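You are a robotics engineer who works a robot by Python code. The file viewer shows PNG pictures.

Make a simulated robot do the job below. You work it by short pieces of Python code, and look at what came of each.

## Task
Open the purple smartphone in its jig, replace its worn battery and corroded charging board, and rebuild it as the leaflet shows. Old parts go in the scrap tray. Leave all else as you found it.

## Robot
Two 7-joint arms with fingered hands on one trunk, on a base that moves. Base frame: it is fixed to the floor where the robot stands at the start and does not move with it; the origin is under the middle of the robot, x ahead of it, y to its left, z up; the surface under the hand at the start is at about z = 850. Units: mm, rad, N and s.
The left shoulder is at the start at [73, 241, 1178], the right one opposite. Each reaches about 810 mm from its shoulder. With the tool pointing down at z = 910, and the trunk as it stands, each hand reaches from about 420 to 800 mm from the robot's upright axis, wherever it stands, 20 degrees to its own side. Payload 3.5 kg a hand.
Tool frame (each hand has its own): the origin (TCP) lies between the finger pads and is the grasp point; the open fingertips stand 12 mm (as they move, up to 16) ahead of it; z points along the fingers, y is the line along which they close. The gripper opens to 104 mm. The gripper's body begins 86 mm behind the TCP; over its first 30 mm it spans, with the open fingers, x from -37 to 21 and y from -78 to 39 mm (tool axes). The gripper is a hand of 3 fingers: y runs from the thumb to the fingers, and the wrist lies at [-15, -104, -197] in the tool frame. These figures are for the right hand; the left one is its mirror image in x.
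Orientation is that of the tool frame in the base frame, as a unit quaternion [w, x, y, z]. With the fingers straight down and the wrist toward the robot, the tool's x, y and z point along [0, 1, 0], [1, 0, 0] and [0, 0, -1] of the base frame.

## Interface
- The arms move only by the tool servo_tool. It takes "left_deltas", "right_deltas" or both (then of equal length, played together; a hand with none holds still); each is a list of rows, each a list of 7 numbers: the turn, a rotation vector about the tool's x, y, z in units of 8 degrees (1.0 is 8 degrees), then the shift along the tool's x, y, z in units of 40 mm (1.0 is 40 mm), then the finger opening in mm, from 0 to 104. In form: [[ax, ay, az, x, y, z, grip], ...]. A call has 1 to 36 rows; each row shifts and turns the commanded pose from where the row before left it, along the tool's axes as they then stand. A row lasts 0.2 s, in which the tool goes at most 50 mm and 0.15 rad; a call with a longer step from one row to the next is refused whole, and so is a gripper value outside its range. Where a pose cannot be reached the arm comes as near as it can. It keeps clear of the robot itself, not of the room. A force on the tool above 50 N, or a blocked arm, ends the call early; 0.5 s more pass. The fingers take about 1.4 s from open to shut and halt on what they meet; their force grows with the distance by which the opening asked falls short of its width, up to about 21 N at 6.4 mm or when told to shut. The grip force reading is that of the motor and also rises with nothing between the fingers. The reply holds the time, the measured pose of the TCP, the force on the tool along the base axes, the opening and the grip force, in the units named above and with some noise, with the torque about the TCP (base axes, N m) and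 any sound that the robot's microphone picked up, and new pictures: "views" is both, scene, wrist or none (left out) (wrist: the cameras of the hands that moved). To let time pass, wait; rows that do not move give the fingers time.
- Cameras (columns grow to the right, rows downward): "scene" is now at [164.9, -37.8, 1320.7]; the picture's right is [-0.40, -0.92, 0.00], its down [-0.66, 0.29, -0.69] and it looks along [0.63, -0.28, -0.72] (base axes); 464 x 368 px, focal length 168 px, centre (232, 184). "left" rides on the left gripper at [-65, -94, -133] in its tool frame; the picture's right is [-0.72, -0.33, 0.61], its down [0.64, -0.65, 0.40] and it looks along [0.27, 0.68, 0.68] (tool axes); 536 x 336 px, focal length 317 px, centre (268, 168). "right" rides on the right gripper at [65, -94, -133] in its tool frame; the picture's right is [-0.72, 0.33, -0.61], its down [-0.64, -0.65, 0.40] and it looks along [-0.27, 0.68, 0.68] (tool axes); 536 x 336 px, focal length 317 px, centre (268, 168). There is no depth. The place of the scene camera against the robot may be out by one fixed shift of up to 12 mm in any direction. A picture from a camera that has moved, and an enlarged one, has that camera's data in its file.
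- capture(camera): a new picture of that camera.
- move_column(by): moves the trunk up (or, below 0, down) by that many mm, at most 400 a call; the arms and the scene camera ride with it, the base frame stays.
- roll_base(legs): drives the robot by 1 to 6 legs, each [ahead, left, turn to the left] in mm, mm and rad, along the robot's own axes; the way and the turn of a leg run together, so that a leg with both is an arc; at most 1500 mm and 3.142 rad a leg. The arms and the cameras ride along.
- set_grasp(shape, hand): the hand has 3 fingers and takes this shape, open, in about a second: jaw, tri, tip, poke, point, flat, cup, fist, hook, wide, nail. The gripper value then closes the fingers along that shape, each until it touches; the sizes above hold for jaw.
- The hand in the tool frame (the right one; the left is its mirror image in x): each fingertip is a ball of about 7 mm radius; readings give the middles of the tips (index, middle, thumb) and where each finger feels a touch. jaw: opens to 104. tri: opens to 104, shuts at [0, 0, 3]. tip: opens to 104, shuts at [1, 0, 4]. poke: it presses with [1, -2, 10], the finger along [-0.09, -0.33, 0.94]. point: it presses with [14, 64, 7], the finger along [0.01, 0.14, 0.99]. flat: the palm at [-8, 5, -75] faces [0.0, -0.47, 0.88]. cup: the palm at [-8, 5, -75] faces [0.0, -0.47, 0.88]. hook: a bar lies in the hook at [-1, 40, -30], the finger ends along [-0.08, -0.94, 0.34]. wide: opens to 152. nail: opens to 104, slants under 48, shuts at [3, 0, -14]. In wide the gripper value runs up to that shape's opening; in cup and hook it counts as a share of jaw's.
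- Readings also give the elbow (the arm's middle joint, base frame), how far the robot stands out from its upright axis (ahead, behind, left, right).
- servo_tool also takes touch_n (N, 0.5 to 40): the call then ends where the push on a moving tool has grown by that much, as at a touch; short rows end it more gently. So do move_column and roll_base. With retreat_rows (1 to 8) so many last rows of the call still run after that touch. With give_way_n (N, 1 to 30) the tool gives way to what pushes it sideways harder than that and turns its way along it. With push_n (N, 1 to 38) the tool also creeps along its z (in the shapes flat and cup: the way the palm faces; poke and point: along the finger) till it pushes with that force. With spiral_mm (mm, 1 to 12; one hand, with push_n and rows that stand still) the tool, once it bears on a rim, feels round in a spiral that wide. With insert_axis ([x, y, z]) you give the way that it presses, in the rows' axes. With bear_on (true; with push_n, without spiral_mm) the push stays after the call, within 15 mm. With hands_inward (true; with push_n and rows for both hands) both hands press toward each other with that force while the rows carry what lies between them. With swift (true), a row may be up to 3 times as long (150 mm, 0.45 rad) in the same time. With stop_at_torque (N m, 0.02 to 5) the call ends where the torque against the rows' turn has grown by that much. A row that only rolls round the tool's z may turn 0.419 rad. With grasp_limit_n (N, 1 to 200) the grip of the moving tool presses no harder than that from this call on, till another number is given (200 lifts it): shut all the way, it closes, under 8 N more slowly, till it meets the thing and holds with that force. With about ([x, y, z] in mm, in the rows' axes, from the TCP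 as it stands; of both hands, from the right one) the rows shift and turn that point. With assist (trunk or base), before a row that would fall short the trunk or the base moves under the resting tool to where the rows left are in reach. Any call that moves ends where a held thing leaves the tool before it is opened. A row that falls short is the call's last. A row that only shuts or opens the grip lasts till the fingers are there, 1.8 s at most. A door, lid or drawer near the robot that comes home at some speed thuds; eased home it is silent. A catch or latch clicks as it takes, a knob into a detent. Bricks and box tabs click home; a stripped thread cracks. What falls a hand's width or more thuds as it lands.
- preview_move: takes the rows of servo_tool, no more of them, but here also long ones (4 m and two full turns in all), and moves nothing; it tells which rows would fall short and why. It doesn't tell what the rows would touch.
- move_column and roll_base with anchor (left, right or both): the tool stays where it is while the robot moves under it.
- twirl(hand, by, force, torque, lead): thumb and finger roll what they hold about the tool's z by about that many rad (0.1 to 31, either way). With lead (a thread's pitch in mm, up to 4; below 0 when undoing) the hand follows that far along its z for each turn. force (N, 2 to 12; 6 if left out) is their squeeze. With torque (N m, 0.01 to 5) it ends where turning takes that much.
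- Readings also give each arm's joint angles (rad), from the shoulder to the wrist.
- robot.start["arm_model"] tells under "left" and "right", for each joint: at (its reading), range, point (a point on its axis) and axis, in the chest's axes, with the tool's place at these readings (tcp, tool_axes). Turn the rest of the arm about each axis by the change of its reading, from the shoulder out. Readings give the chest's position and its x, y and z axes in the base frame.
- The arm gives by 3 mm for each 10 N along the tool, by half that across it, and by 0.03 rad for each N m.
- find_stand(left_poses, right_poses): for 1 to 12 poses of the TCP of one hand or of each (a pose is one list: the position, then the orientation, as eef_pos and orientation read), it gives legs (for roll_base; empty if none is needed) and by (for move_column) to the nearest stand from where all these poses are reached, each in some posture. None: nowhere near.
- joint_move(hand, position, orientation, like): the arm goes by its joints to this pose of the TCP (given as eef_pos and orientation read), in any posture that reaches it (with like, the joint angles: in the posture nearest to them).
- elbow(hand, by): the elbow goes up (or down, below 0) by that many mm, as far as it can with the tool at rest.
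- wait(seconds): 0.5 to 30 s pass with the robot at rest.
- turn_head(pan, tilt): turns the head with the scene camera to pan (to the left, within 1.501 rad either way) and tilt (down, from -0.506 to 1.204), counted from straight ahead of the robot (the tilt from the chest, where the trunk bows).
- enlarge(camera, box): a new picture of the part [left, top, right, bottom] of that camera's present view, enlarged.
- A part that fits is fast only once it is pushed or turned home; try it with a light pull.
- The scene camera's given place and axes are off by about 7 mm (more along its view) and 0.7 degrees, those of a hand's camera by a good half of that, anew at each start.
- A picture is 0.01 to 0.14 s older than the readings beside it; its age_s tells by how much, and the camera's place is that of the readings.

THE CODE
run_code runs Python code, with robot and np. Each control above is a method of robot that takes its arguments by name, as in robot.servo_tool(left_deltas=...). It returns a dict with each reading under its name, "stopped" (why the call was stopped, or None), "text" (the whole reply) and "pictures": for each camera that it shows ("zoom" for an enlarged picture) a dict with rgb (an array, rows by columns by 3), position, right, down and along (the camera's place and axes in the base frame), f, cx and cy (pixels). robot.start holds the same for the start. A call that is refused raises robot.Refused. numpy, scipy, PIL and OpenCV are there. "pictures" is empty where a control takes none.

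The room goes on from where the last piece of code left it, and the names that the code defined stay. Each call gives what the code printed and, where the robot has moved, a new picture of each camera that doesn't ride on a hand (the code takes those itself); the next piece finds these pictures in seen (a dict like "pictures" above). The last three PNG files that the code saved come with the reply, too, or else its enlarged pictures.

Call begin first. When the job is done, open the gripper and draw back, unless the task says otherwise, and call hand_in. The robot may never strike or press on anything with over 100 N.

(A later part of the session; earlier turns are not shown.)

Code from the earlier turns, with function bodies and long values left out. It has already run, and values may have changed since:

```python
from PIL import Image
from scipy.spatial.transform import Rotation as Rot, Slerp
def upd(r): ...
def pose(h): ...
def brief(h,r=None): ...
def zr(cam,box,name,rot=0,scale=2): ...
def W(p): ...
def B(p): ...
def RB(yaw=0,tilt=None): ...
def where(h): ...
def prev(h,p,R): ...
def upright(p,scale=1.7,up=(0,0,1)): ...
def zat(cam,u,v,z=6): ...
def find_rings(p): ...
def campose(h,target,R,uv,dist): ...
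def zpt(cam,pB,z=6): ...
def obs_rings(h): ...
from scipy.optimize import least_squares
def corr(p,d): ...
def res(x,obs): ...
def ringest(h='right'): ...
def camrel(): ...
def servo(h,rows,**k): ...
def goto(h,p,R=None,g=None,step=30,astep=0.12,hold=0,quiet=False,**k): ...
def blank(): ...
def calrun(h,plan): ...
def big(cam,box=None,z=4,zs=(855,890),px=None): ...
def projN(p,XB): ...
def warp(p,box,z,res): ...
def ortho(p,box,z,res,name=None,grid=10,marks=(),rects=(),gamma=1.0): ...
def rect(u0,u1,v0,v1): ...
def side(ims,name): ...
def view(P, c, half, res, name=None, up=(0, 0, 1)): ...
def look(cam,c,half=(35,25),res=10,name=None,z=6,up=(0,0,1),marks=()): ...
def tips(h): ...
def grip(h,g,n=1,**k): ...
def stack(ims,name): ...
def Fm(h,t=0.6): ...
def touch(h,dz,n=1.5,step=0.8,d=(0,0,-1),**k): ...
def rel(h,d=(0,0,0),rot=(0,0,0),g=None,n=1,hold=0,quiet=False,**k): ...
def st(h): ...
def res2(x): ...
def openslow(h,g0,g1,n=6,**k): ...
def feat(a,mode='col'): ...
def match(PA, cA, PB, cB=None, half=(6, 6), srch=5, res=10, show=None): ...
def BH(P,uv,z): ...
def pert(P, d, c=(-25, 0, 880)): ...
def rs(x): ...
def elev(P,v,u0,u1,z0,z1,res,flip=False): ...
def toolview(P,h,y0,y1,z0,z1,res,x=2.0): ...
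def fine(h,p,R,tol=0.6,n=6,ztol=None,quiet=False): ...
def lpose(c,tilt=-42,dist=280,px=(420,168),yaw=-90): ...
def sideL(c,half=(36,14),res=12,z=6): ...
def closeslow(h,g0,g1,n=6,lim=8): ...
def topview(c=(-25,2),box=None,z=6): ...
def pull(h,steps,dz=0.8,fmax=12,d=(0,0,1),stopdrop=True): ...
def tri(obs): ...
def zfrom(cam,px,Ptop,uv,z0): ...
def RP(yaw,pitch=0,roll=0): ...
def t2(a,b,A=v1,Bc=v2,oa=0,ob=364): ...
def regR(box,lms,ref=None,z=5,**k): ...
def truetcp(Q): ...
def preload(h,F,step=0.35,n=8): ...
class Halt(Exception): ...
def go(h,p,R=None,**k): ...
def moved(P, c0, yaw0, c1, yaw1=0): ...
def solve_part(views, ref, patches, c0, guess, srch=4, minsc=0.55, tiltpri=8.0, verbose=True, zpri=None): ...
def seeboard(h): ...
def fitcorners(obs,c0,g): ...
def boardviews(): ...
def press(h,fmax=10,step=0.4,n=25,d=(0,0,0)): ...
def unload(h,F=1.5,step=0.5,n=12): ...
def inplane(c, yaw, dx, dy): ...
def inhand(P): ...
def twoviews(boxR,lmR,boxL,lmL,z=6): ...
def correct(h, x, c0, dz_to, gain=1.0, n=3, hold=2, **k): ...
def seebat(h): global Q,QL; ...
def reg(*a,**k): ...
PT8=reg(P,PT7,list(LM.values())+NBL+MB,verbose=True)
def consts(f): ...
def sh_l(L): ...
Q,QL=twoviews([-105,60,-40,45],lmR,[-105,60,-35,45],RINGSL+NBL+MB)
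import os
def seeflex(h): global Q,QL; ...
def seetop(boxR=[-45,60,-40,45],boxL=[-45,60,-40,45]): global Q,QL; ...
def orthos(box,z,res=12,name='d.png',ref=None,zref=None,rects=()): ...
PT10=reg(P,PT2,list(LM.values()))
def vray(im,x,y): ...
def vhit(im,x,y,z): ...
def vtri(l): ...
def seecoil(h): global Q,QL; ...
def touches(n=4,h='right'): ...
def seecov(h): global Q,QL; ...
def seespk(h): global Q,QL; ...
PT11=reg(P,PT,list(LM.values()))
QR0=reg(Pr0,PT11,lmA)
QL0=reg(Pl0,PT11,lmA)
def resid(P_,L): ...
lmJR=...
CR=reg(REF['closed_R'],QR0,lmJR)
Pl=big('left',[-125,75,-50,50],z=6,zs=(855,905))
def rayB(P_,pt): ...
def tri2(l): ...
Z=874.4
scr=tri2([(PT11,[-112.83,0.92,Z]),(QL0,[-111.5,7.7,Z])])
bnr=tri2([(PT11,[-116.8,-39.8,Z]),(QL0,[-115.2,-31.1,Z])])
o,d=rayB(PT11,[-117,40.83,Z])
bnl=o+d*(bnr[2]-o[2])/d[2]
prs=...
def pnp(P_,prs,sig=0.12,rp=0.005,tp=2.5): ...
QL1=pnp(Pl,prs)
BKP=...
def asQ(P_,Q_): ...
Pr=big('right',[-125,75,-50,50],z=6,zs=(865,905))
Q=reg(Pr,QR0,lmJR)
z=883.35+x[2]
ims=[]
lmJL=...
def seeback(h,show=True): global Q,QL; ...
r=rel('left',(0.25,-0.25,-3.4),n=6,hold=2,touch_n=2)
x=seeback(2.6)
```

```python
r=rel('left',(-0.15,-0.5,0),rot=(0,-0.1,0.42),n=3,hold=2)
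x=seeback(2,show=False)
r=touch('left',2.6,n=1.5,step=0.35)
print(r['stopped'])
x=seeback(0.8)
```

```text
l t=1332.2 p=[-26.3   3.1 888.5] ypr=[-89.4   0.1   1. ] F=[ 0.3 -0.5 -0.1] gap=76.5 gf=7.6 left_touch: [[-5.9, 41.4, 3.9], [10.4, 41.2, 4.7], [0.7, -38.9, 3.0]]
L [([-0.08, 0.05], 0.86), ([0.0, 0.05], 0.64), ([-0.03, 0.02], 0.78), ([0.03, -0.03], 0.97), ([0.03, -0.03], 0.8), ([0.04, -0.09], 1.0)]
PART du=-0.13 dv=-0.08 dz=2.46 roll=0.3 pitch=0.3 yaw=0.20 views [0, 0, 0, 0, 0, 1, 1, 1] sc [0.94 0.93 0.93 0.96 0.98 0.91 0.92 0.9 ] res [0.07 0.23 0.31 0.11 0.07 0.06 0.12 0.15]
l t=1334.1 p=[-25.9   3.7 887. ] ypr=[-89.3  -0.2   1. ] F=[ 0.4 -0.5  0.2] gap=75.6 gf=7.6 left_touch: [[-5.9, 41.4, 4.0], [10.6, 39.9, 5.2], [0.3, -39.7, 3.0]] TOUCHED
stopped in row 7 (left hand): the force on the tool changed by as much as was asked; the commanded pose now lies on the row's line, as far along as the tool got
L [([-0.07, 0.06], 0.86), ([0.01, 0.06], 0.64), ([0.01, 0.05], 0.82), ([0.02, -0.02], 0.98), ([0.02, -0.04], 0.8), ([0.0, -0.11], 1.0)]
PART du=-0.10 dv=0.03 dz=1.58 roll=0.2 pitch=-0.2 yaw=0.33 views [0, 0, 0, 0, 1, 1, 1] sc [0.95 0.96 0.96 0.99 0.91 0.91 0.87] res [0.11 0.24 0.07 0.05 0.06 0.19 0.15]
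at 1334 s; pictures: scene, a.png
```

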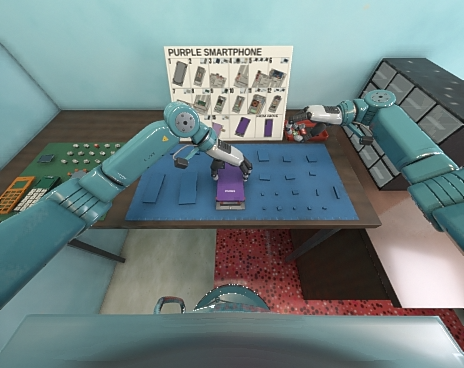

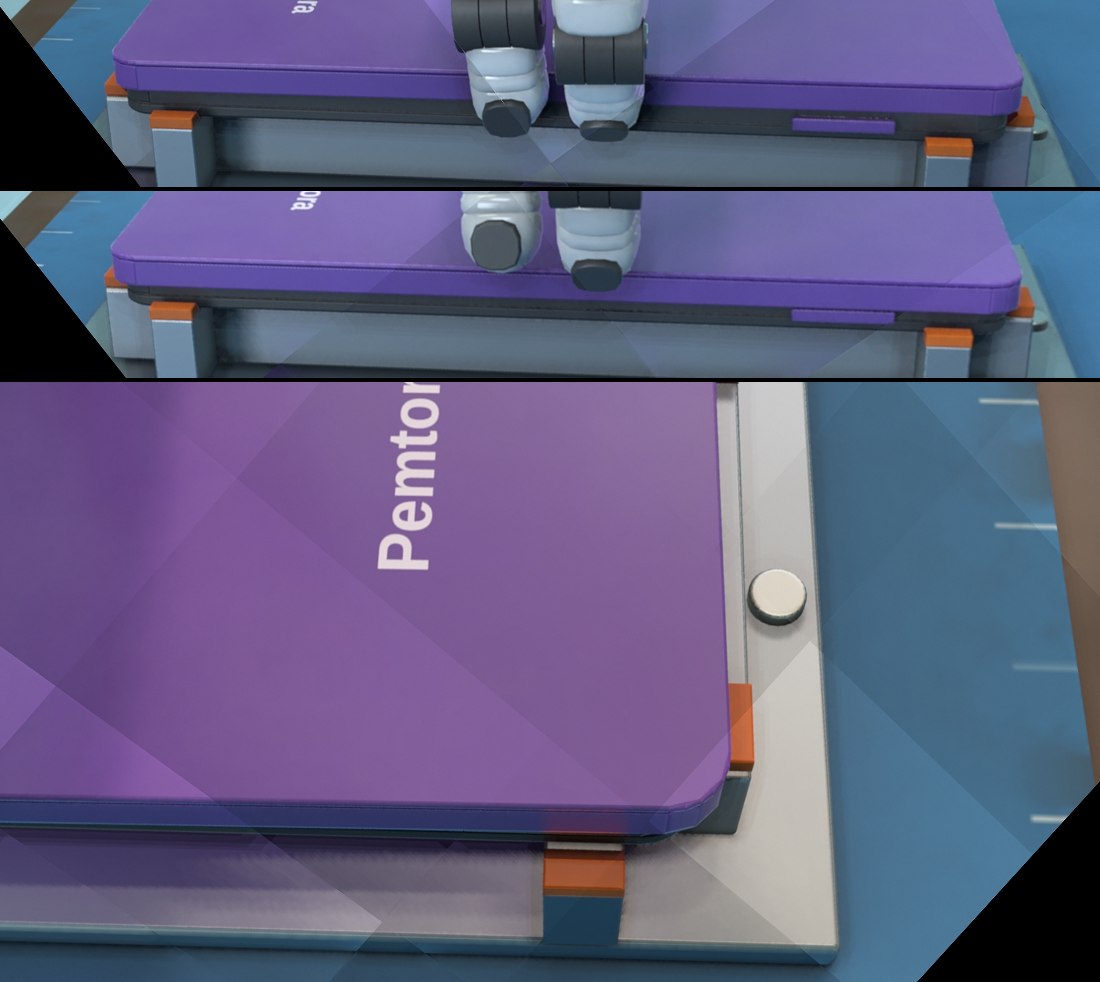

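```python
r=rel('left',(0.1,0,0),rot=(0,0.1,-0.33),n=3,hold=2)
r=touch('left',2.0,n=2.0,step=0.3)
print(r['stopped'],Fm('left'))
x=seeback(0.8)
```

```text
l t=1335.2 p=[-25.7   3.9 887.2] ypr=[-89.8  -0.1   1.1] F=[0.3 0.2 0.5] gap=75.6 gf=8.1 left_touch: [[-6.0, 41.6, 3.7], [10.9, 40.7, 3.2], [0.2, -38.9, 2.8]]
l t=1337.1 p=[-25.8   3.9 886.7] ypr=[-89.8  -0.2   0.8] F=[ 0.1 -0.4  0.7] gap=75.6 gf=8.5 left_touch: [[-5.6, 41.2, 3.8], [10.7, 39.4, 5.2], [0.1, -38.8, 2.8]] TOUCHED
stopped in row 7 (left hand): the force on the tool changed by as much as was asked; the commanded pose now lies on the row's line, as far along as the tool got [ 0.23 -0.16  0.86]
L [([-0.07, 0.05], 0.85), ([-0.02, 0.06], 0.63), ([0.01, 0.04], 0.81), ([0.02, -0.01], 0.99), ([0.02, -0.05], 0.8), ([0.03, -0.11], 1.0)]
PART du=0.01 dv=0.02 dz=1.41 roll=0.2 pitch=-0.2 yaw=0.09 views [0, 0, 0, 0, 0, 1, 1, 1] sc [0.98 0.97 0.97 0.97 0.99 0.91 0.91 0.88] res [0.05 0.21 0.29 0.11 0.07 0.06 0.14 0.18]
at 1338 s; pictures: scene, a.png
```

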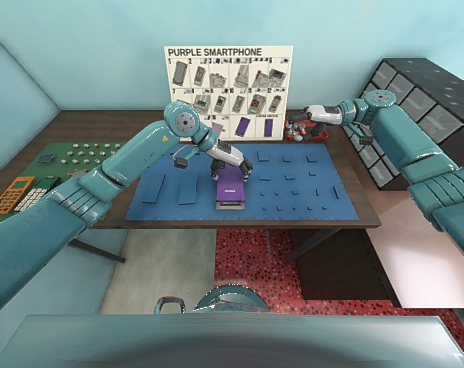

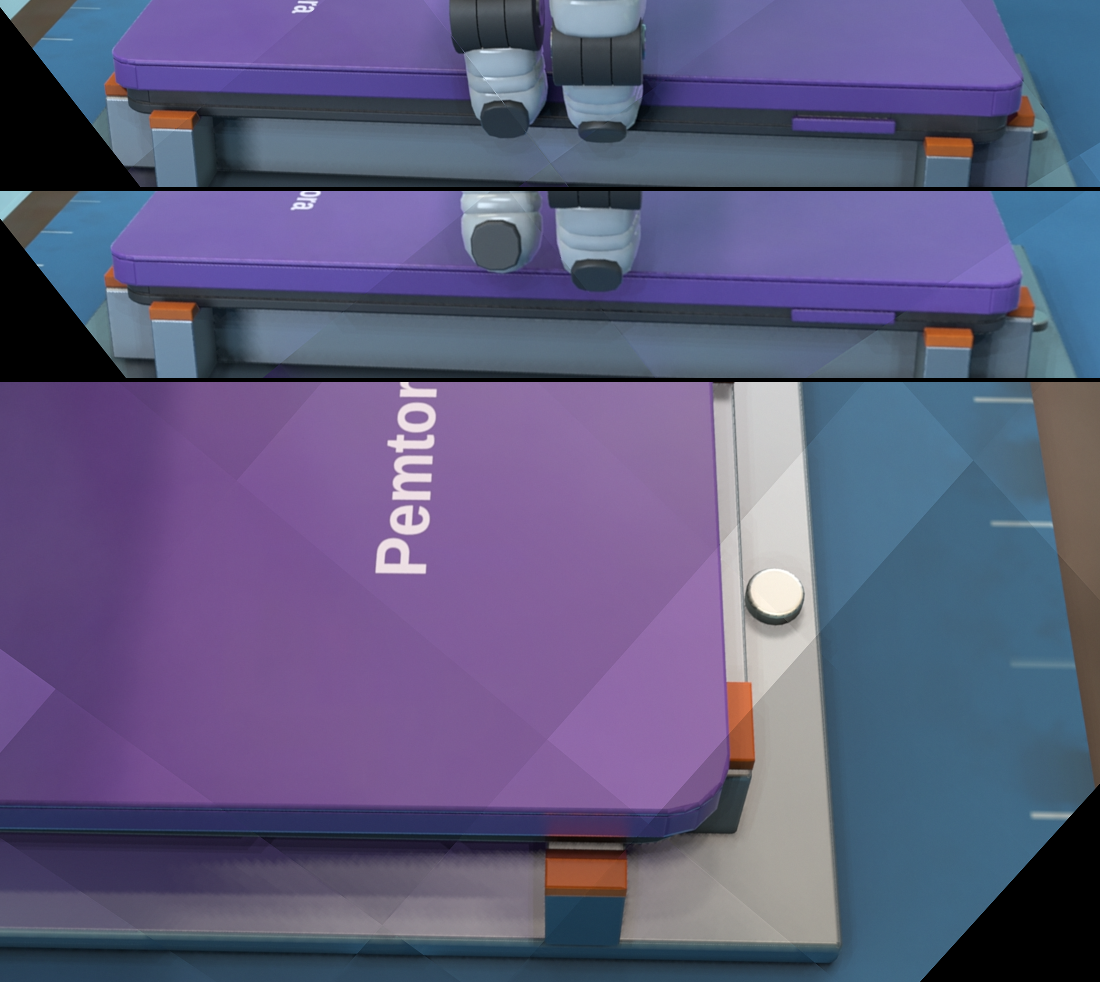

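```python
press('left',fmax=4.5,step=0.4,n=12)
x=seeback(0.8)
```

```text
l t=1344.0 p=[-26.4   2.9 883.9] ypr=[-89.8  -0.3   1.1] F=[0.3 0.2 4.6] gap=76.1 gf=7.6 left_touch: [[-5.7, 40.8, 4.1], [9.7, 40.1, 3.8], [0.1, -39.1, 3.7]] heard: snap
L [([-0.04, 0.04], 0.92), ([-0.03, 0.08], 0.68), ([0.0, 0.05], 0.79), ([0.02, 0.01], 0.99), ([0.03, -0.04], 0.8), ([-0.0, -0.1], 1.0)]
PART du=-0.09 dv=-0.09 dz=0.26 roll=-0.9 pitch=-0.1 yaw=0.07 views [0, 0, 0, 0, 0, 1, 1, 1] sc [0.9  0.91 0.86 0.95 0.95 0.9  0.91 0.9 ] res [0.07 0.19 0.23 0.08 0.05 0.08 0.14 0.34]
at 1344 s; pictures: scene, a.png
```

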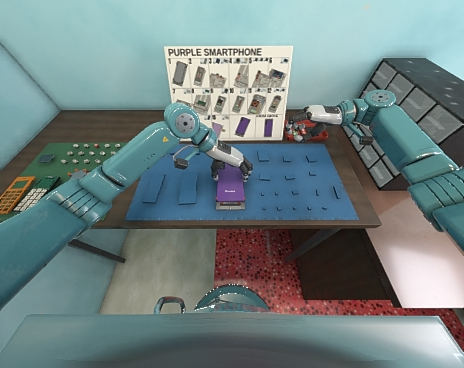

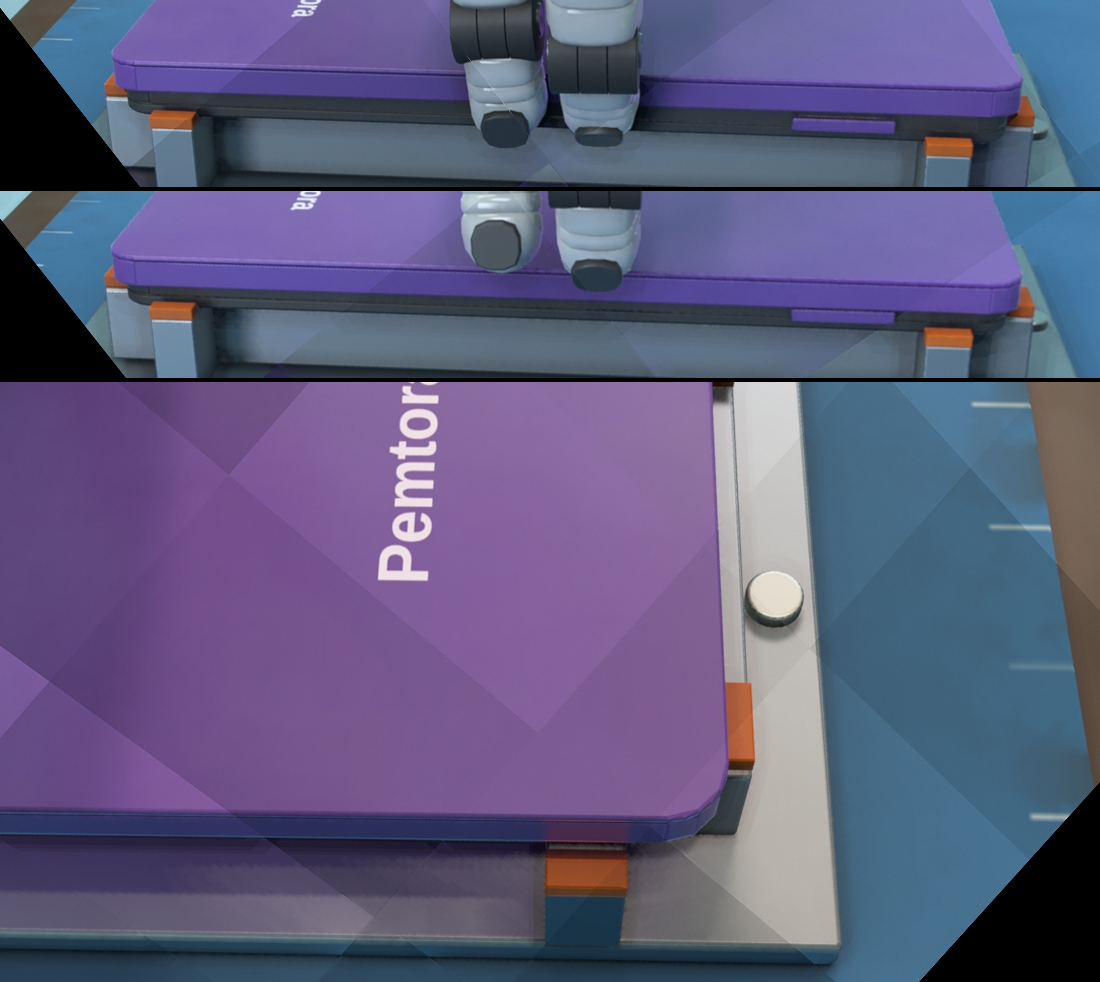

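```python
unload('left',2.0,step=0.3)
r=grip('left',90,6); st('left')
robot.wait(seconds=1.5)
r=rel('left',(0,0,4),n=3,hold=2)
x=seeback(0)
```

```text
l t=1348.3 p=[-26.7   2.9 884.6] ypr=[-89.8  -0.2   1.1] F=[ 0.6 -0.1  1.8] gap=76.2 gf=7.5 left_touch: [[-6.8, 41.3, 4.3], [11.2, 40.1, 3.7], [-0.6, -39.2, 2.6]]
l t=1350.5 p=[-25.8   3.4 884.6] ypr=[-89.8  -0.1   1.1] F=[0.1 0.2 0.2] gap=88.9 gf=0.0 heard: pop
l t=1353.1 p=[-25.7   3.1 887.9] ypr=[-89.8  -0.1   1.1] F=[ 0.2 -0.1  0.1] gap=88.9 gf=0.0
L [([-0.07, 0.04], 0.86), ([-0.03, 0.06], 0.67), ([-0.0, 0.06], 0.8), ([0.03, -0.01], 0.98), ([0.04, -0.04], 0.81), ([0.02, -0.09], 1.0)]
PART du=-0.22 dv=-0.12 dz=0.36 roll=-1.0 pitch=-0.1 yaw=-0.05 views [0, 0, 0, 0, 0, 1, 1, 1] sc [0.89 0.91 0.87 0.95 0.96 0.9  0.89 0.89] res [0.07 0.18 0.22 0.09 0.06 0.08 0.15 0.3 ]
at 1353 s; pictures: scene, a.png
```

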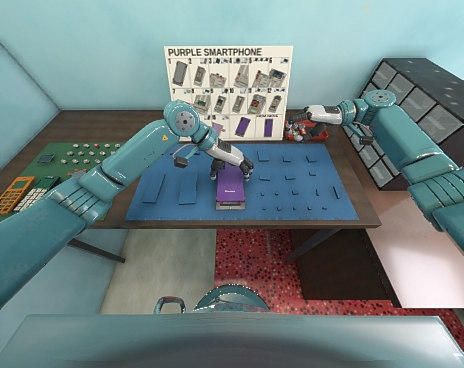

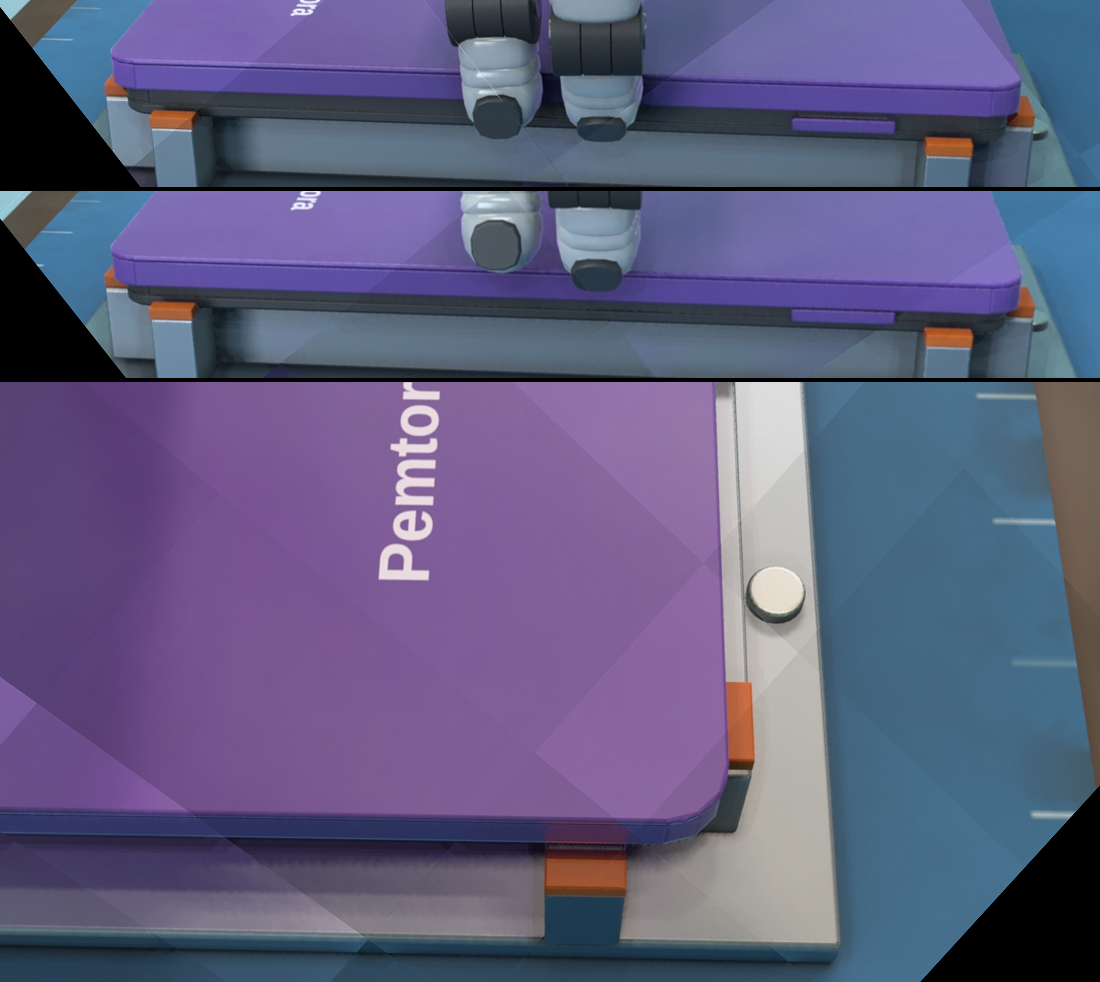

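```python
r=rel('left',(0,-3,-2),n=3,hold=2)
r=touch('left',7,n=1.5,step=0.35,d=(0,-1,0))
print(r['stopped'],Fm('left'))
x=seeback(0)
```

```text
l t=1354.2 p=[-26.    1.2 885.8] ypr=[-89.8  -0.1   1.1] F=[-0.2  0.1  0.1] gap=88.9 gf=0.1
l t=1358.8 p=[-26.4  -4.9 887. ] ypr=[-89.8  -0.1   1.1] F=[-0.   1.5  0.4] gap=91.1 gf=0.1 left_touch: [-, -, [0.4, -46.3, 4.3]]
None [0.15 1.41 0.21]
L [([-0.03, 0.01], 0.94), ([-0.02, 0.03], 0.65), ([-0.01, 0.13], 0.85), ([0.03, -0.03], 0.98), ([0.02, -0.13], 1.0)]
PART du=-0.26 dv=-0.12 dz=0.31 roll=-1.1 pitch=-0.0 yaw=0.01 views [0, 0, 0, 0, 0, 1, 1, 1] sc [0.89 0.91 0.87 0.95 0.95 0.89 0.89 0.85] res [0.06 0.14 0.17 0.05 0.03 0.09 0.11 0.43]
at 1359 s; pictures: scene, a.png
```

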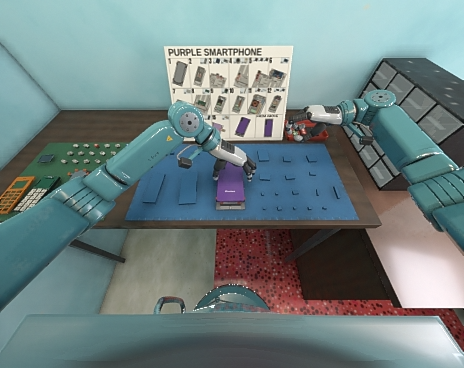

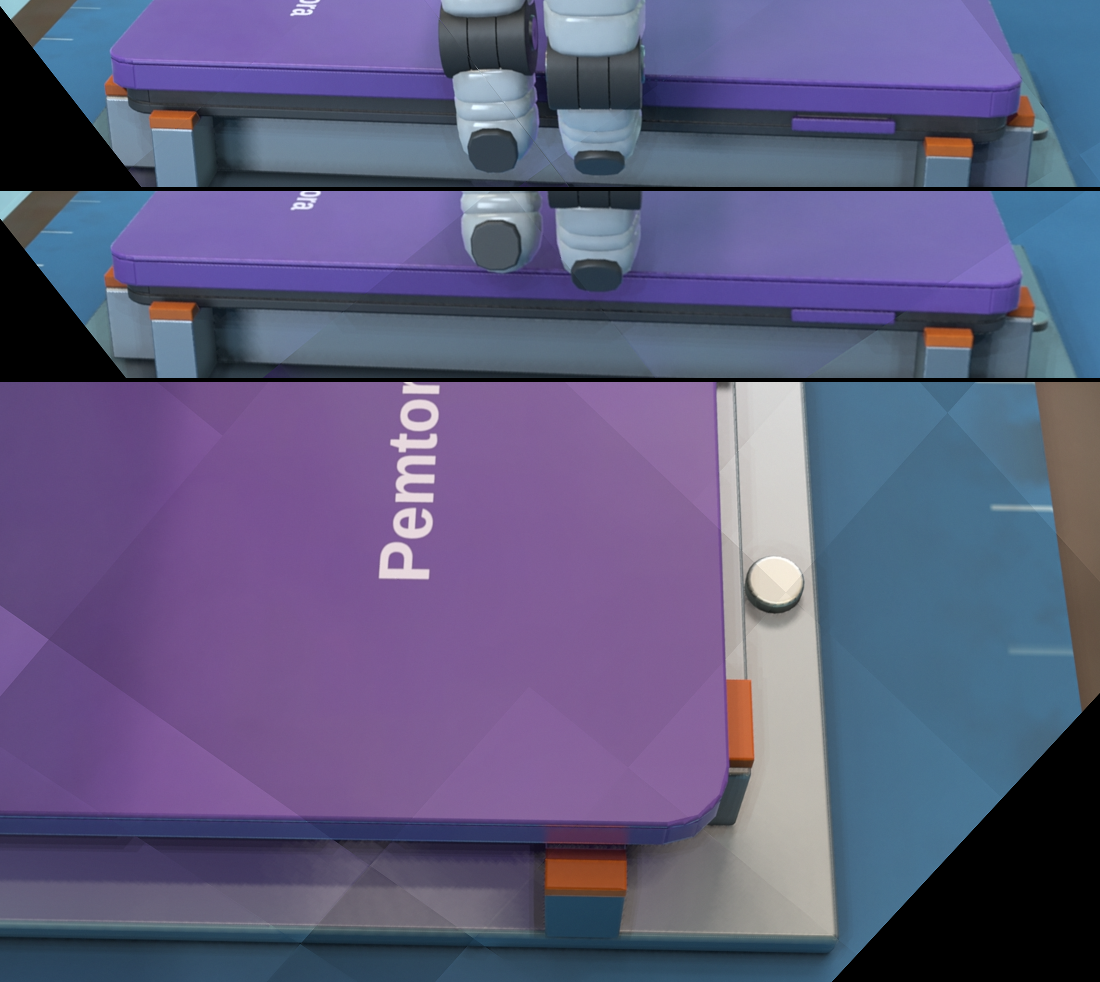

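```python
r=rel('left',(0,5,0),n=3,quiet=True)
r=rel('left',(0,0,20),n=4,quiet=True)
r=grip('left',6,7,grasp_limit_n=5)
go('left',[-25,-20,900],RB(-90),step=8,hold=2)
r=touch('left',8,n=1.5,step=0.6)
print(r['stopped'])
def sideR():
    global Q
    Pr=big('right',[-125,75,-50,50],z=6,zs=(865,900)); Q=reg(Pr,QR0,lmJR)
    return Q
def cmpR(name='a.png'):
    sideR()
    L=[]
    for P_ in (Q,CR):
        i1=view(P_,[-85,-38,880],(28,9),18); i2=view(P_,[42,-38,880],(28,9),18)
        L.append(i1); L.append(i2)
    stack([L[0],L[2],L[1],L[3]],name)
press('left',fmax=6,step=0.4,n=14)
cmpR()
```

```text
l t=1365.8 p=[-26.1 -20.5 900.5] ypr=[-89.8  -0.   -0.2] F=[ 0.3 -0.6  0.1] gap=5.8 gf=0.0
l t=1368.2 p=[-25.  -20.1 896.1] ypr=[-89.8  -0.   -0.1] F=[-0.6  0.2  0. ] gap=5.8 gf=0.0 TOUCHED
stopped in row 9 (left hand): the force on the tool changed by as much as was asked; the commanded pose now lies on the row's line, as far along as the tool got
l t=1371.7 p=[-25.  -20.1 895.8] ypr=[-89.8  -0.   -0.1] F=[0.4 0.4 4.1] gap=5.8 gf=0.1 left_touch: [-, [7.3, 7.7, 11.9], [-3.2, -13.7, 11.6]] heard: snap
at 1372 s; pictures: scene, a.png
```

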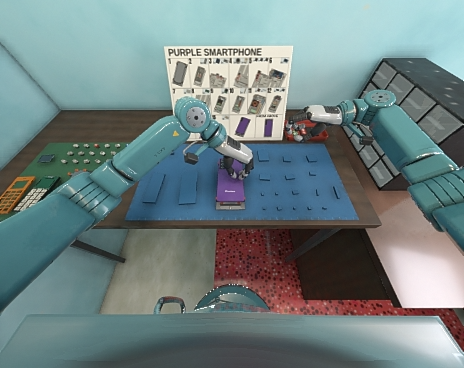

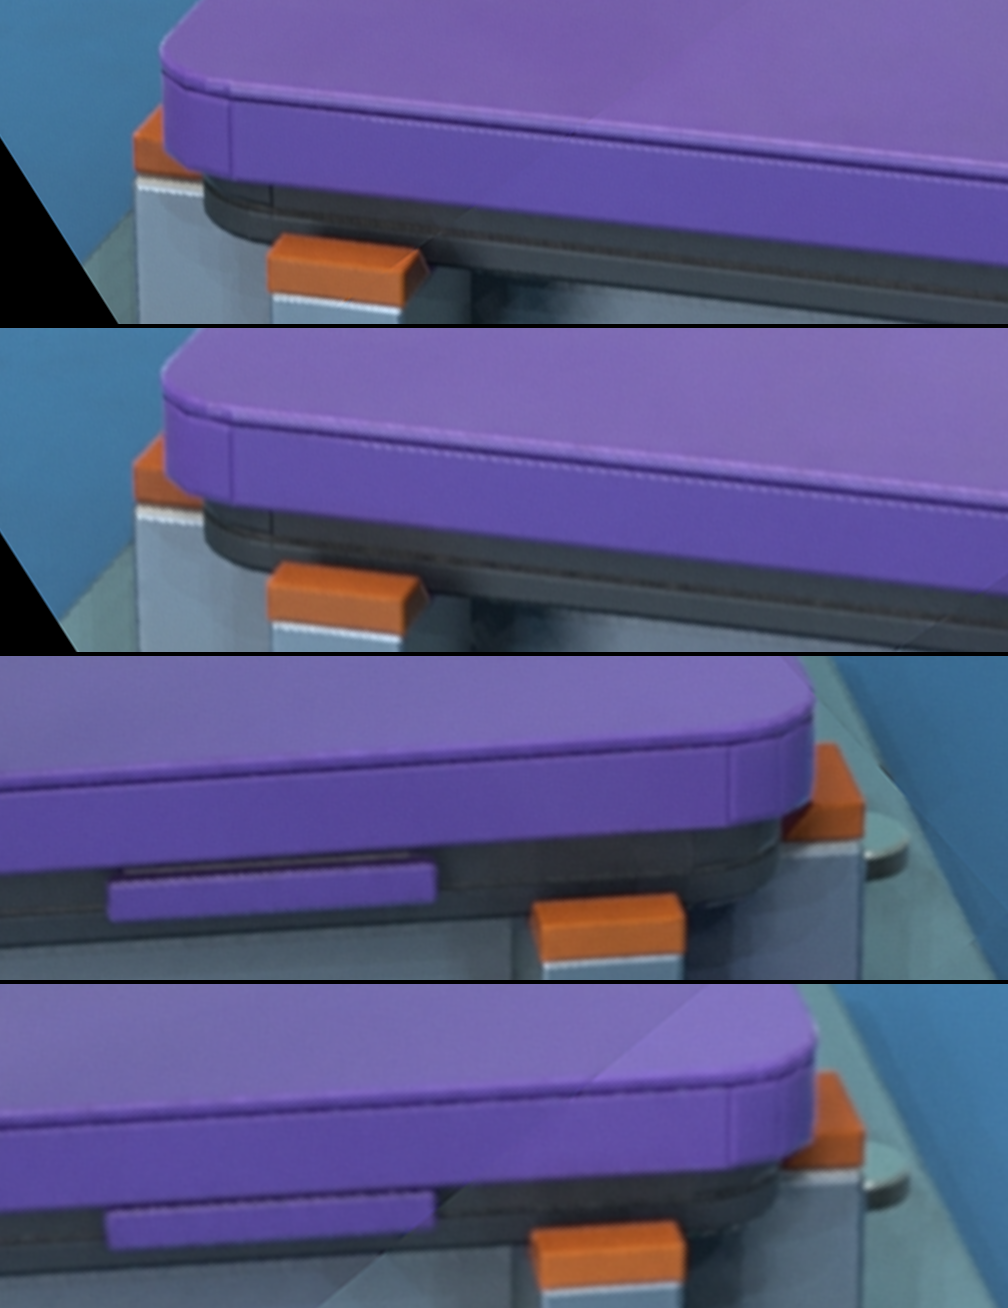

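```python
unload('left',0.8,step=0.3)
r=rel('left',(0,0,6),n=3,hold=4)
r=robot.wait(seconds=2); print('heard' in r['text'])
cmpR()
```

```text
l t=1377.2 p=[-25.2 -20.3 895.7] ypr=[-89.8  -0.   -0.1] F=[0.2 0.1 0.3] gap=8.0 gf=5.2
l t=1378.8 p=[-25.  -20.6 900.8] ypr=[-89.8  -0.   -0.1] F=[0.1 0.2 0.1] gap=4.8 gf=0.1 heard: pop
False
at 1381 s; pictures: scene, a.png
```

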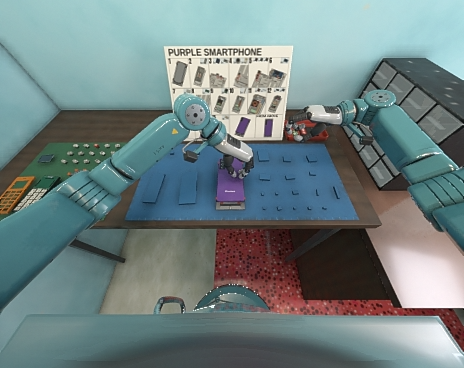

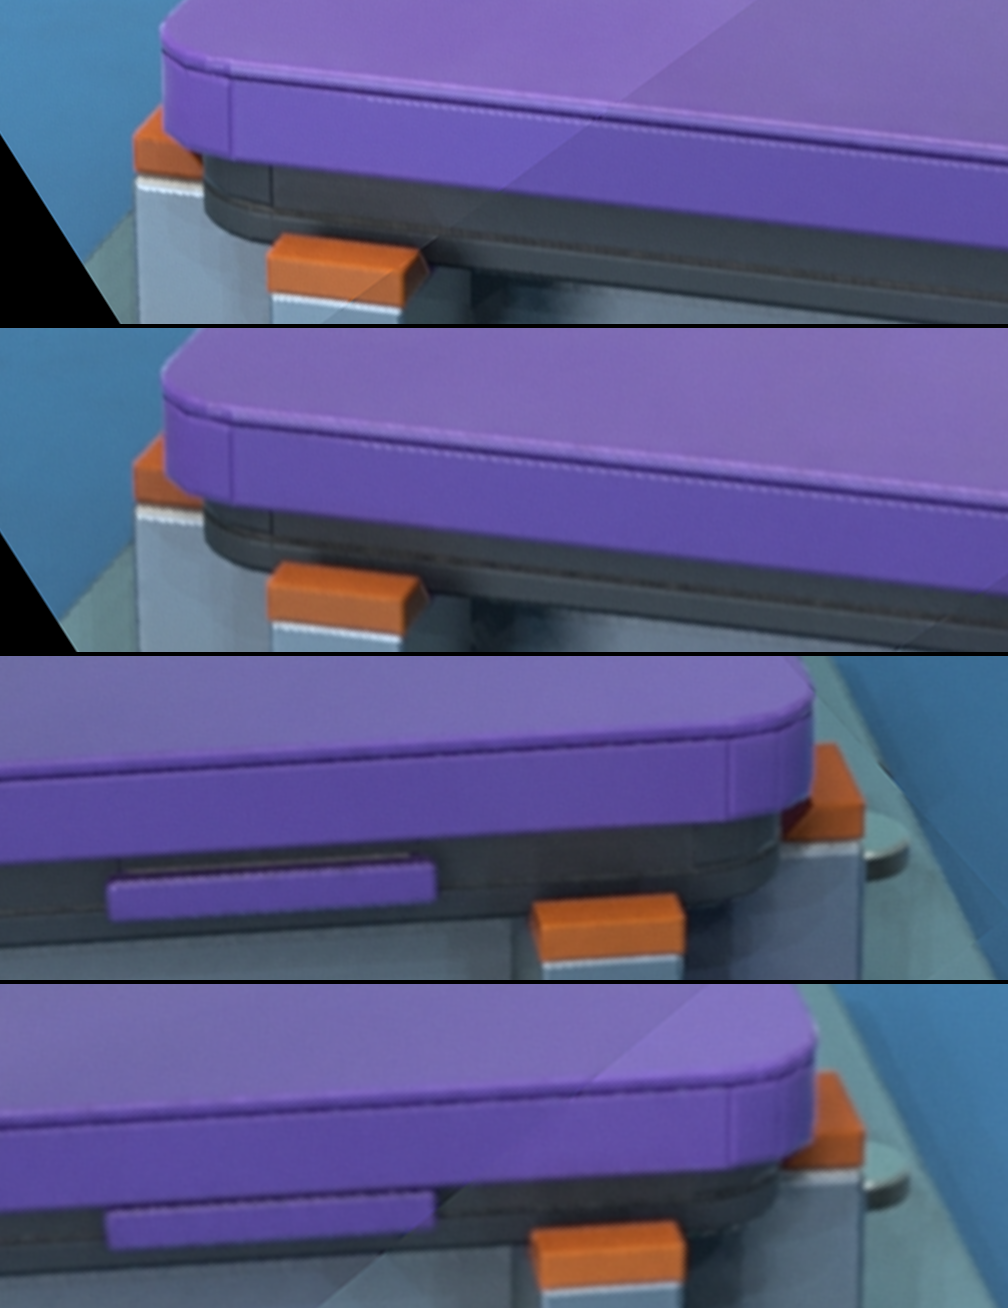

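```python
L=[view(P_,[48,-36,880],(18,8),28) for P_ in (Q,QR0,CR)]
stack(L,'a.png')
ims=[]
for P_ in (PT11,PT10,PT8):
    ortho(P_,[35,66,-45,-10],879,10,'_t.png',grid=5); ims.append(Image.open('_t.png').copy())
side(ims,'b.png'); os.remove('_t.png')
```

```text
at 1381 s; pictures: a.png, b.png
```

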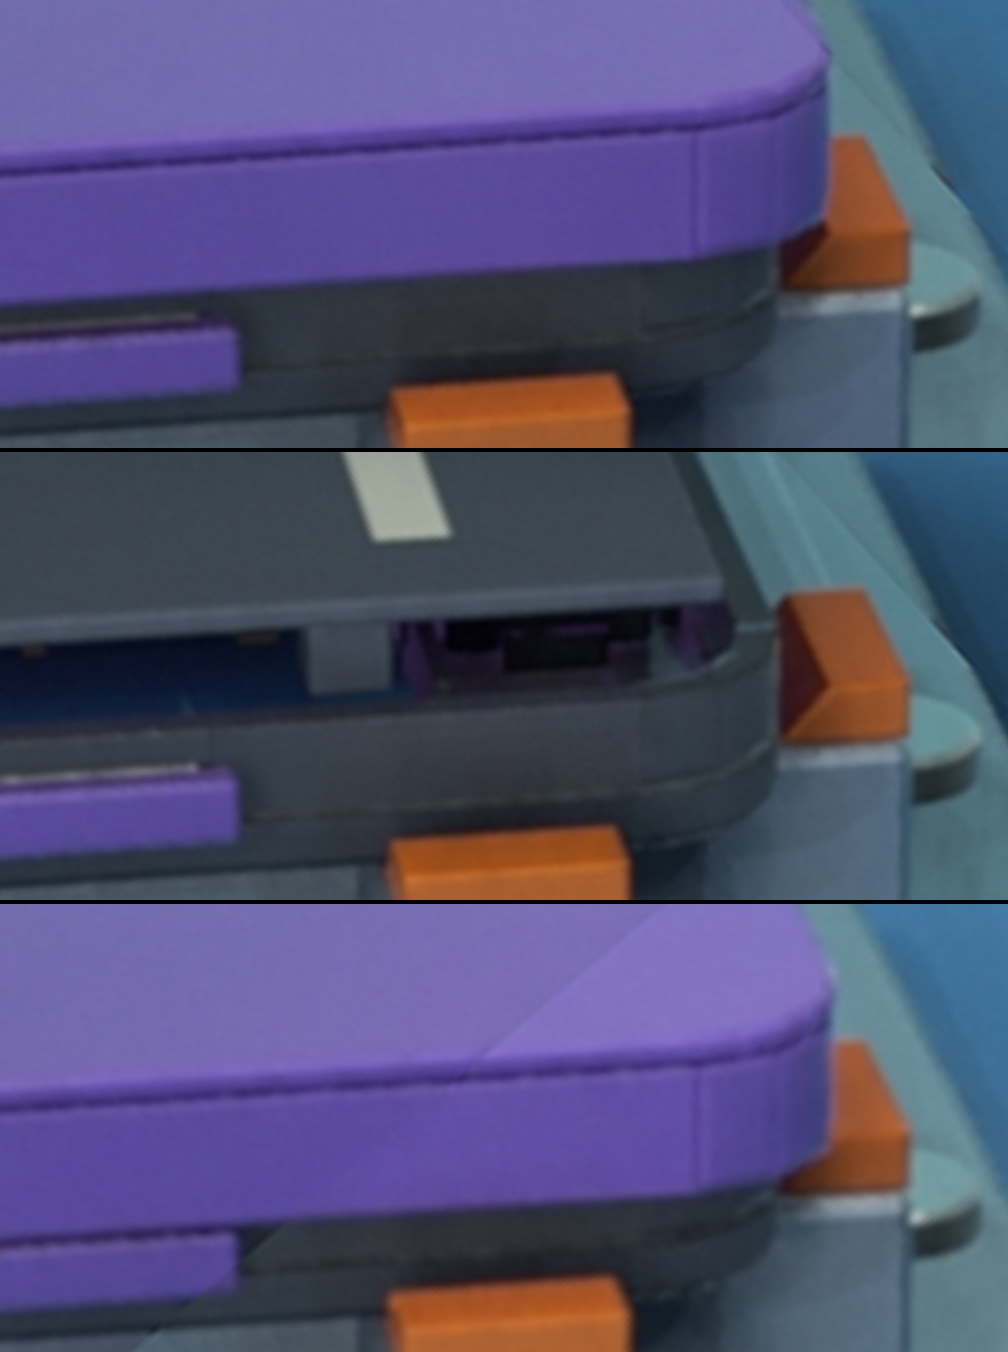

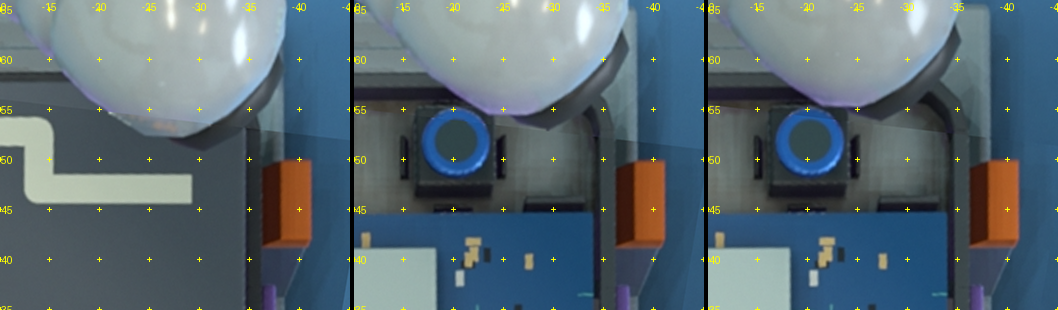

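```python
go('left',[30,-15,901],RB(-90),step=10,hold=2)
r=touch('left',8,n=1.2,step=0.5)
print(r['stopped'])
preload('left',1.6,step=0.25)
def fr(): 
    sideR(); return view(Q,[48,-36,880],(18,5),24)
ims=[fr()]
for i in range(4):
    r=rel('left',(0.6,-0.3,0),n=2,hold=2)
    print(np.round(r['left_mean force'],2))
    ims.append(fr())
    if 'heard' in r['text']: break
ims.append(view(CR,[48,-36,880],(18,5),24))
stack(ims,'a.png')
```

```text
l t=1382.5 p=[ 28.8 -15.8 901.6] ypr=[-90.5  -0.2   0.4] F=[-0.2 -0.2  0.3] gap=4.8 gf=0.0
l t=1385.5 p=[ 30.4 -15.2 896.8] ypr=[-90.3   0.1   0.3] F=[ 0.4 -0.2  0.8] gap=6.0 gf=0.1 TOUCHED
stopped in row 12 (left hand): the force on the tool changed by as much as was asked; the commanded pose now lies on the row's line, as far along as the tool got
l t=1390.2 p=[ 30.5 -15.3 896.7] ypr=[-90.3  -0.1   0.2] F=[-0.   0.1  1.9] gap=5.2 gf=0.0 left_touch: [[-11.0, 9.6, 12.0], -, -]
l t=1391.1 p=[ 30.4 -15.2 896.6] ypr=[-90.3   0.1   0.3] F=[-0.1  0.4  0.8] gap=6.1 gf=0.1
[0.08 0.44 0.83]
l t=1392.0 p=[ 30.  -14.8 894.9] ypr=[-90.3   0.1   0.3] F=[-0.  -0.1  0.4] gap=6.1 gf=0.0
[-0.04 -0.11  0.38]
l t=1392.9 p=[ 30.  -15.  894.9] ypr=[-90.3   0.1   0.3] F=[0.3 0.2 0. ] gap=6.1 gf=0.1
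[0.36 0.06 0.02]
l t=1393.8 p=[ 31.4 -16.  895.9] ypr=[-90.3   0.1   0.3] F=[-0.1  0.   0.3] gap=6.1 gf=0.1
[-0.04  0.04  0.28]
at 1394 s; pictures: scene, a.png
```

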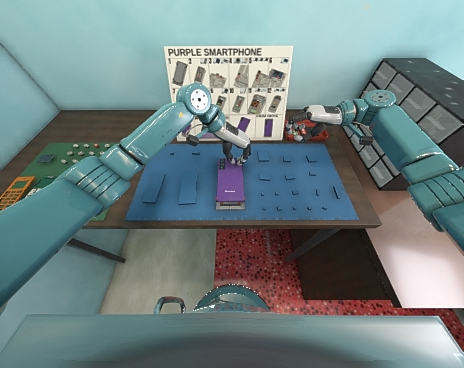

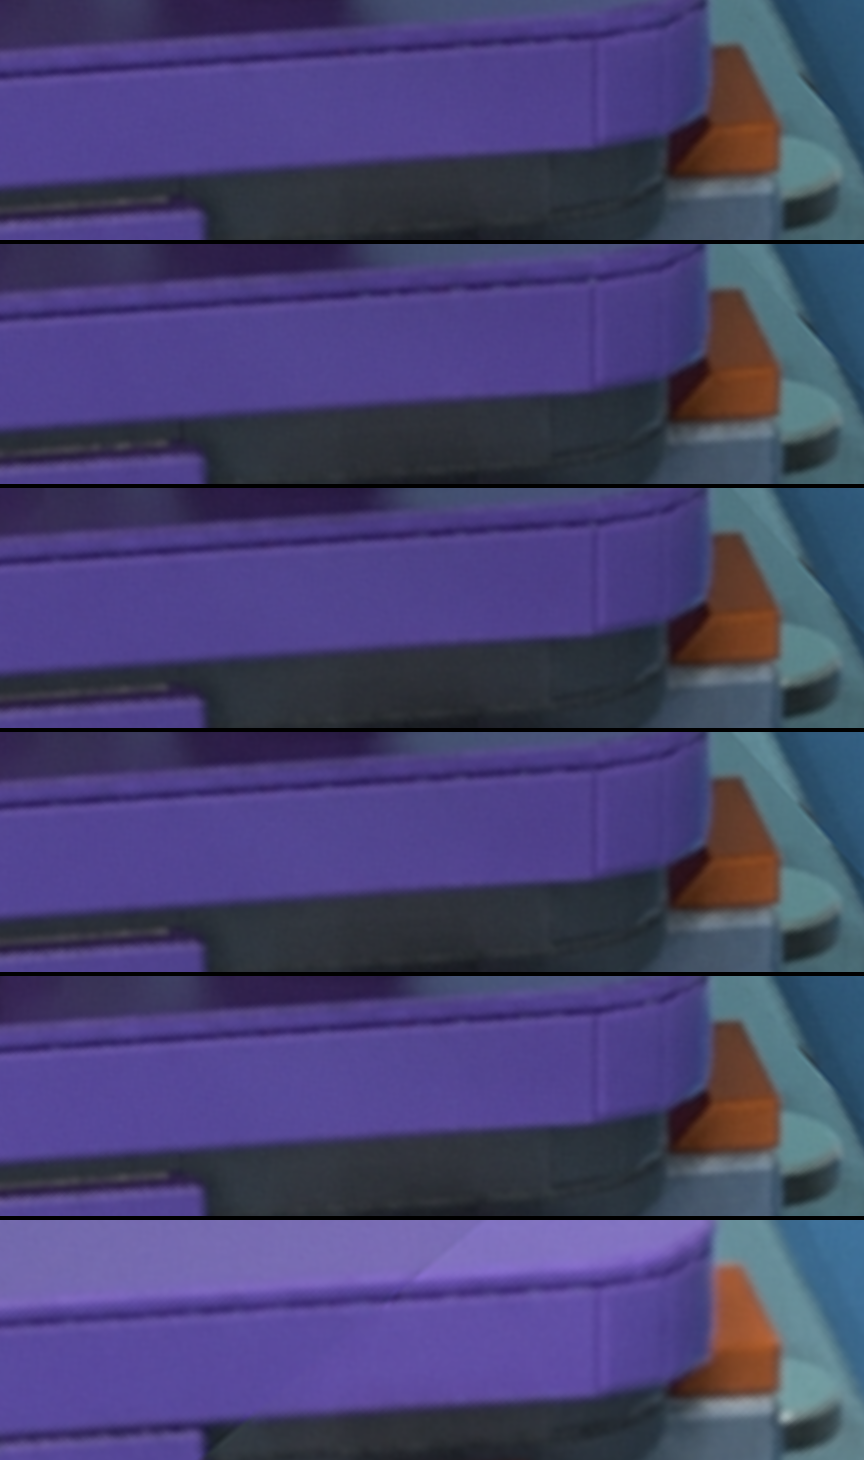

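```python
rel('left',(0,0,12),n=3,quiet=True)
go('left',[-131,11,908],RB(-90),step=20,quiet=True)
go('left',[-131,11,886],RB(-90),step=6,hold=2,touch_n=3)
print(tips('left'))
r=touch('left',9,n=2.0,step=0.45,d=(1,0,0))
print(r['stopped'],Fm('left'))
cmpR()
```

```text
l t=1398.5 p=[-131.6   11.4  885.4] ypr=[-90.1  -0.   -0.2] F=[-0.3 -0.1 -0.1] gap=6.1 gf=0.2
[array([-137.88,    0.79,  881.03]), array([-121.67,    2.16,  881.97]), array([-131.42,   22.58,  882.59])]
l t=1403.2 p=[-125.    11.4  885.5] ypr=[-90.2  -0.   -0.2] F=[-1.8  0.4 -0.5] gap=5.5 gf=0.0 left_touch: [-, [17.4, 12.2, 3.2], -] TOUCHED
stopped in row 20 (left hand): the force on the tool changed by as much as was asked; the commanded pose now lies on the row's line, as far along as the tool got [-1.15  0.16  0.35]
at 1404 s; pictures: scene, a.png
```

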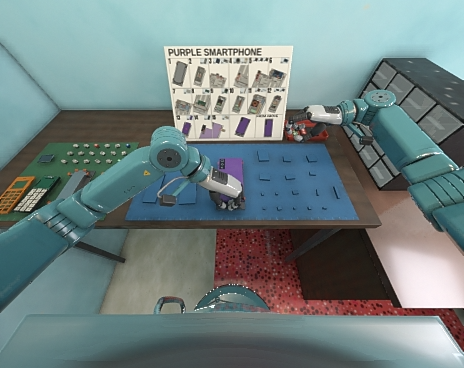

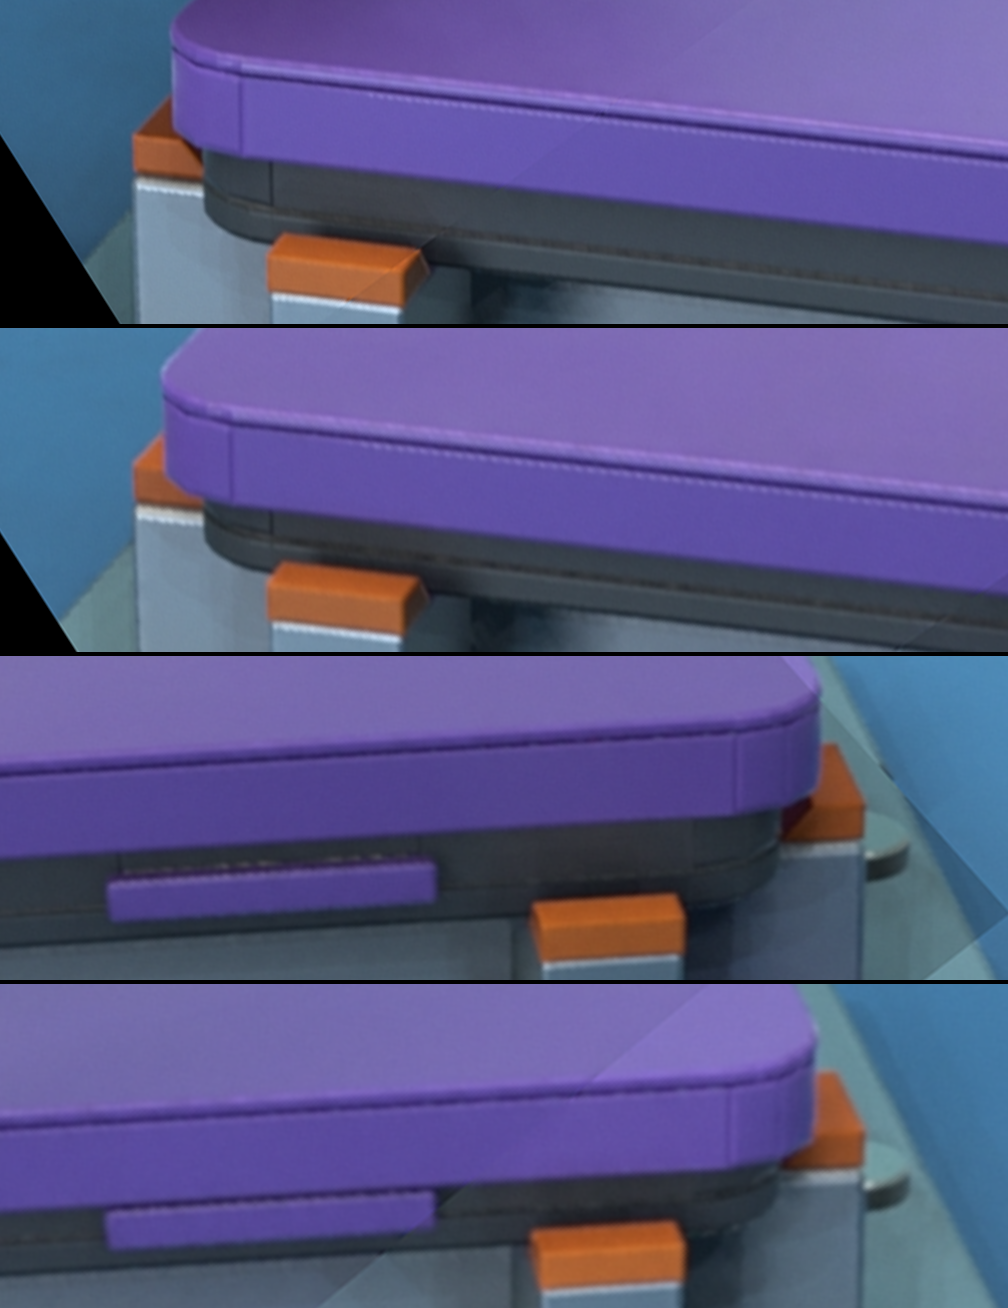

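```python
rel('left',(-5,0,0),n=3,quiet=True)
rel('left',(0,0,22),n=4,quiet=True)
go('left',[-26,3,908],RB(-89.8),g=90,step=20,hold=4,quiet=True)
go('left',[-26,3,886.5],RB(-89.8),g=90,step=6,hold=2,touch_n=3)
x=seeback(0.3)
```

```text
l t=1409.3 p=[-25.2   4.4 886.1] ypr=[-89.7  -0.1   0.1] F=[ 0.3 -0.3  0. ] gap=92.5 gf=0.1
L [([-0.04, 0.08], 0.92), ([-0.04, 0.06], 0.7), ([0.02, 0.08], 0.82), ([-0.01, 0.0], 0.98), ([0.02, -0.06], 0.8), ([0.02, -0.08], 1.0)]
PART du=0.11 dv=0.29 dz=0.31 roll=-0.9 pitch=-0.0 yaw=-0.04 views [0, 0, 0, 0, 0, 1, 1, 1, 1] sc [0.89 0.9  0.85 0.95 0.95 0.9  0.9  0.89 0.79] res [0.12 0.27 0.21 0.08 0.06 0.09 0.19 0.23 0.17]
at 1409 s; pictures: scene, a.png
```

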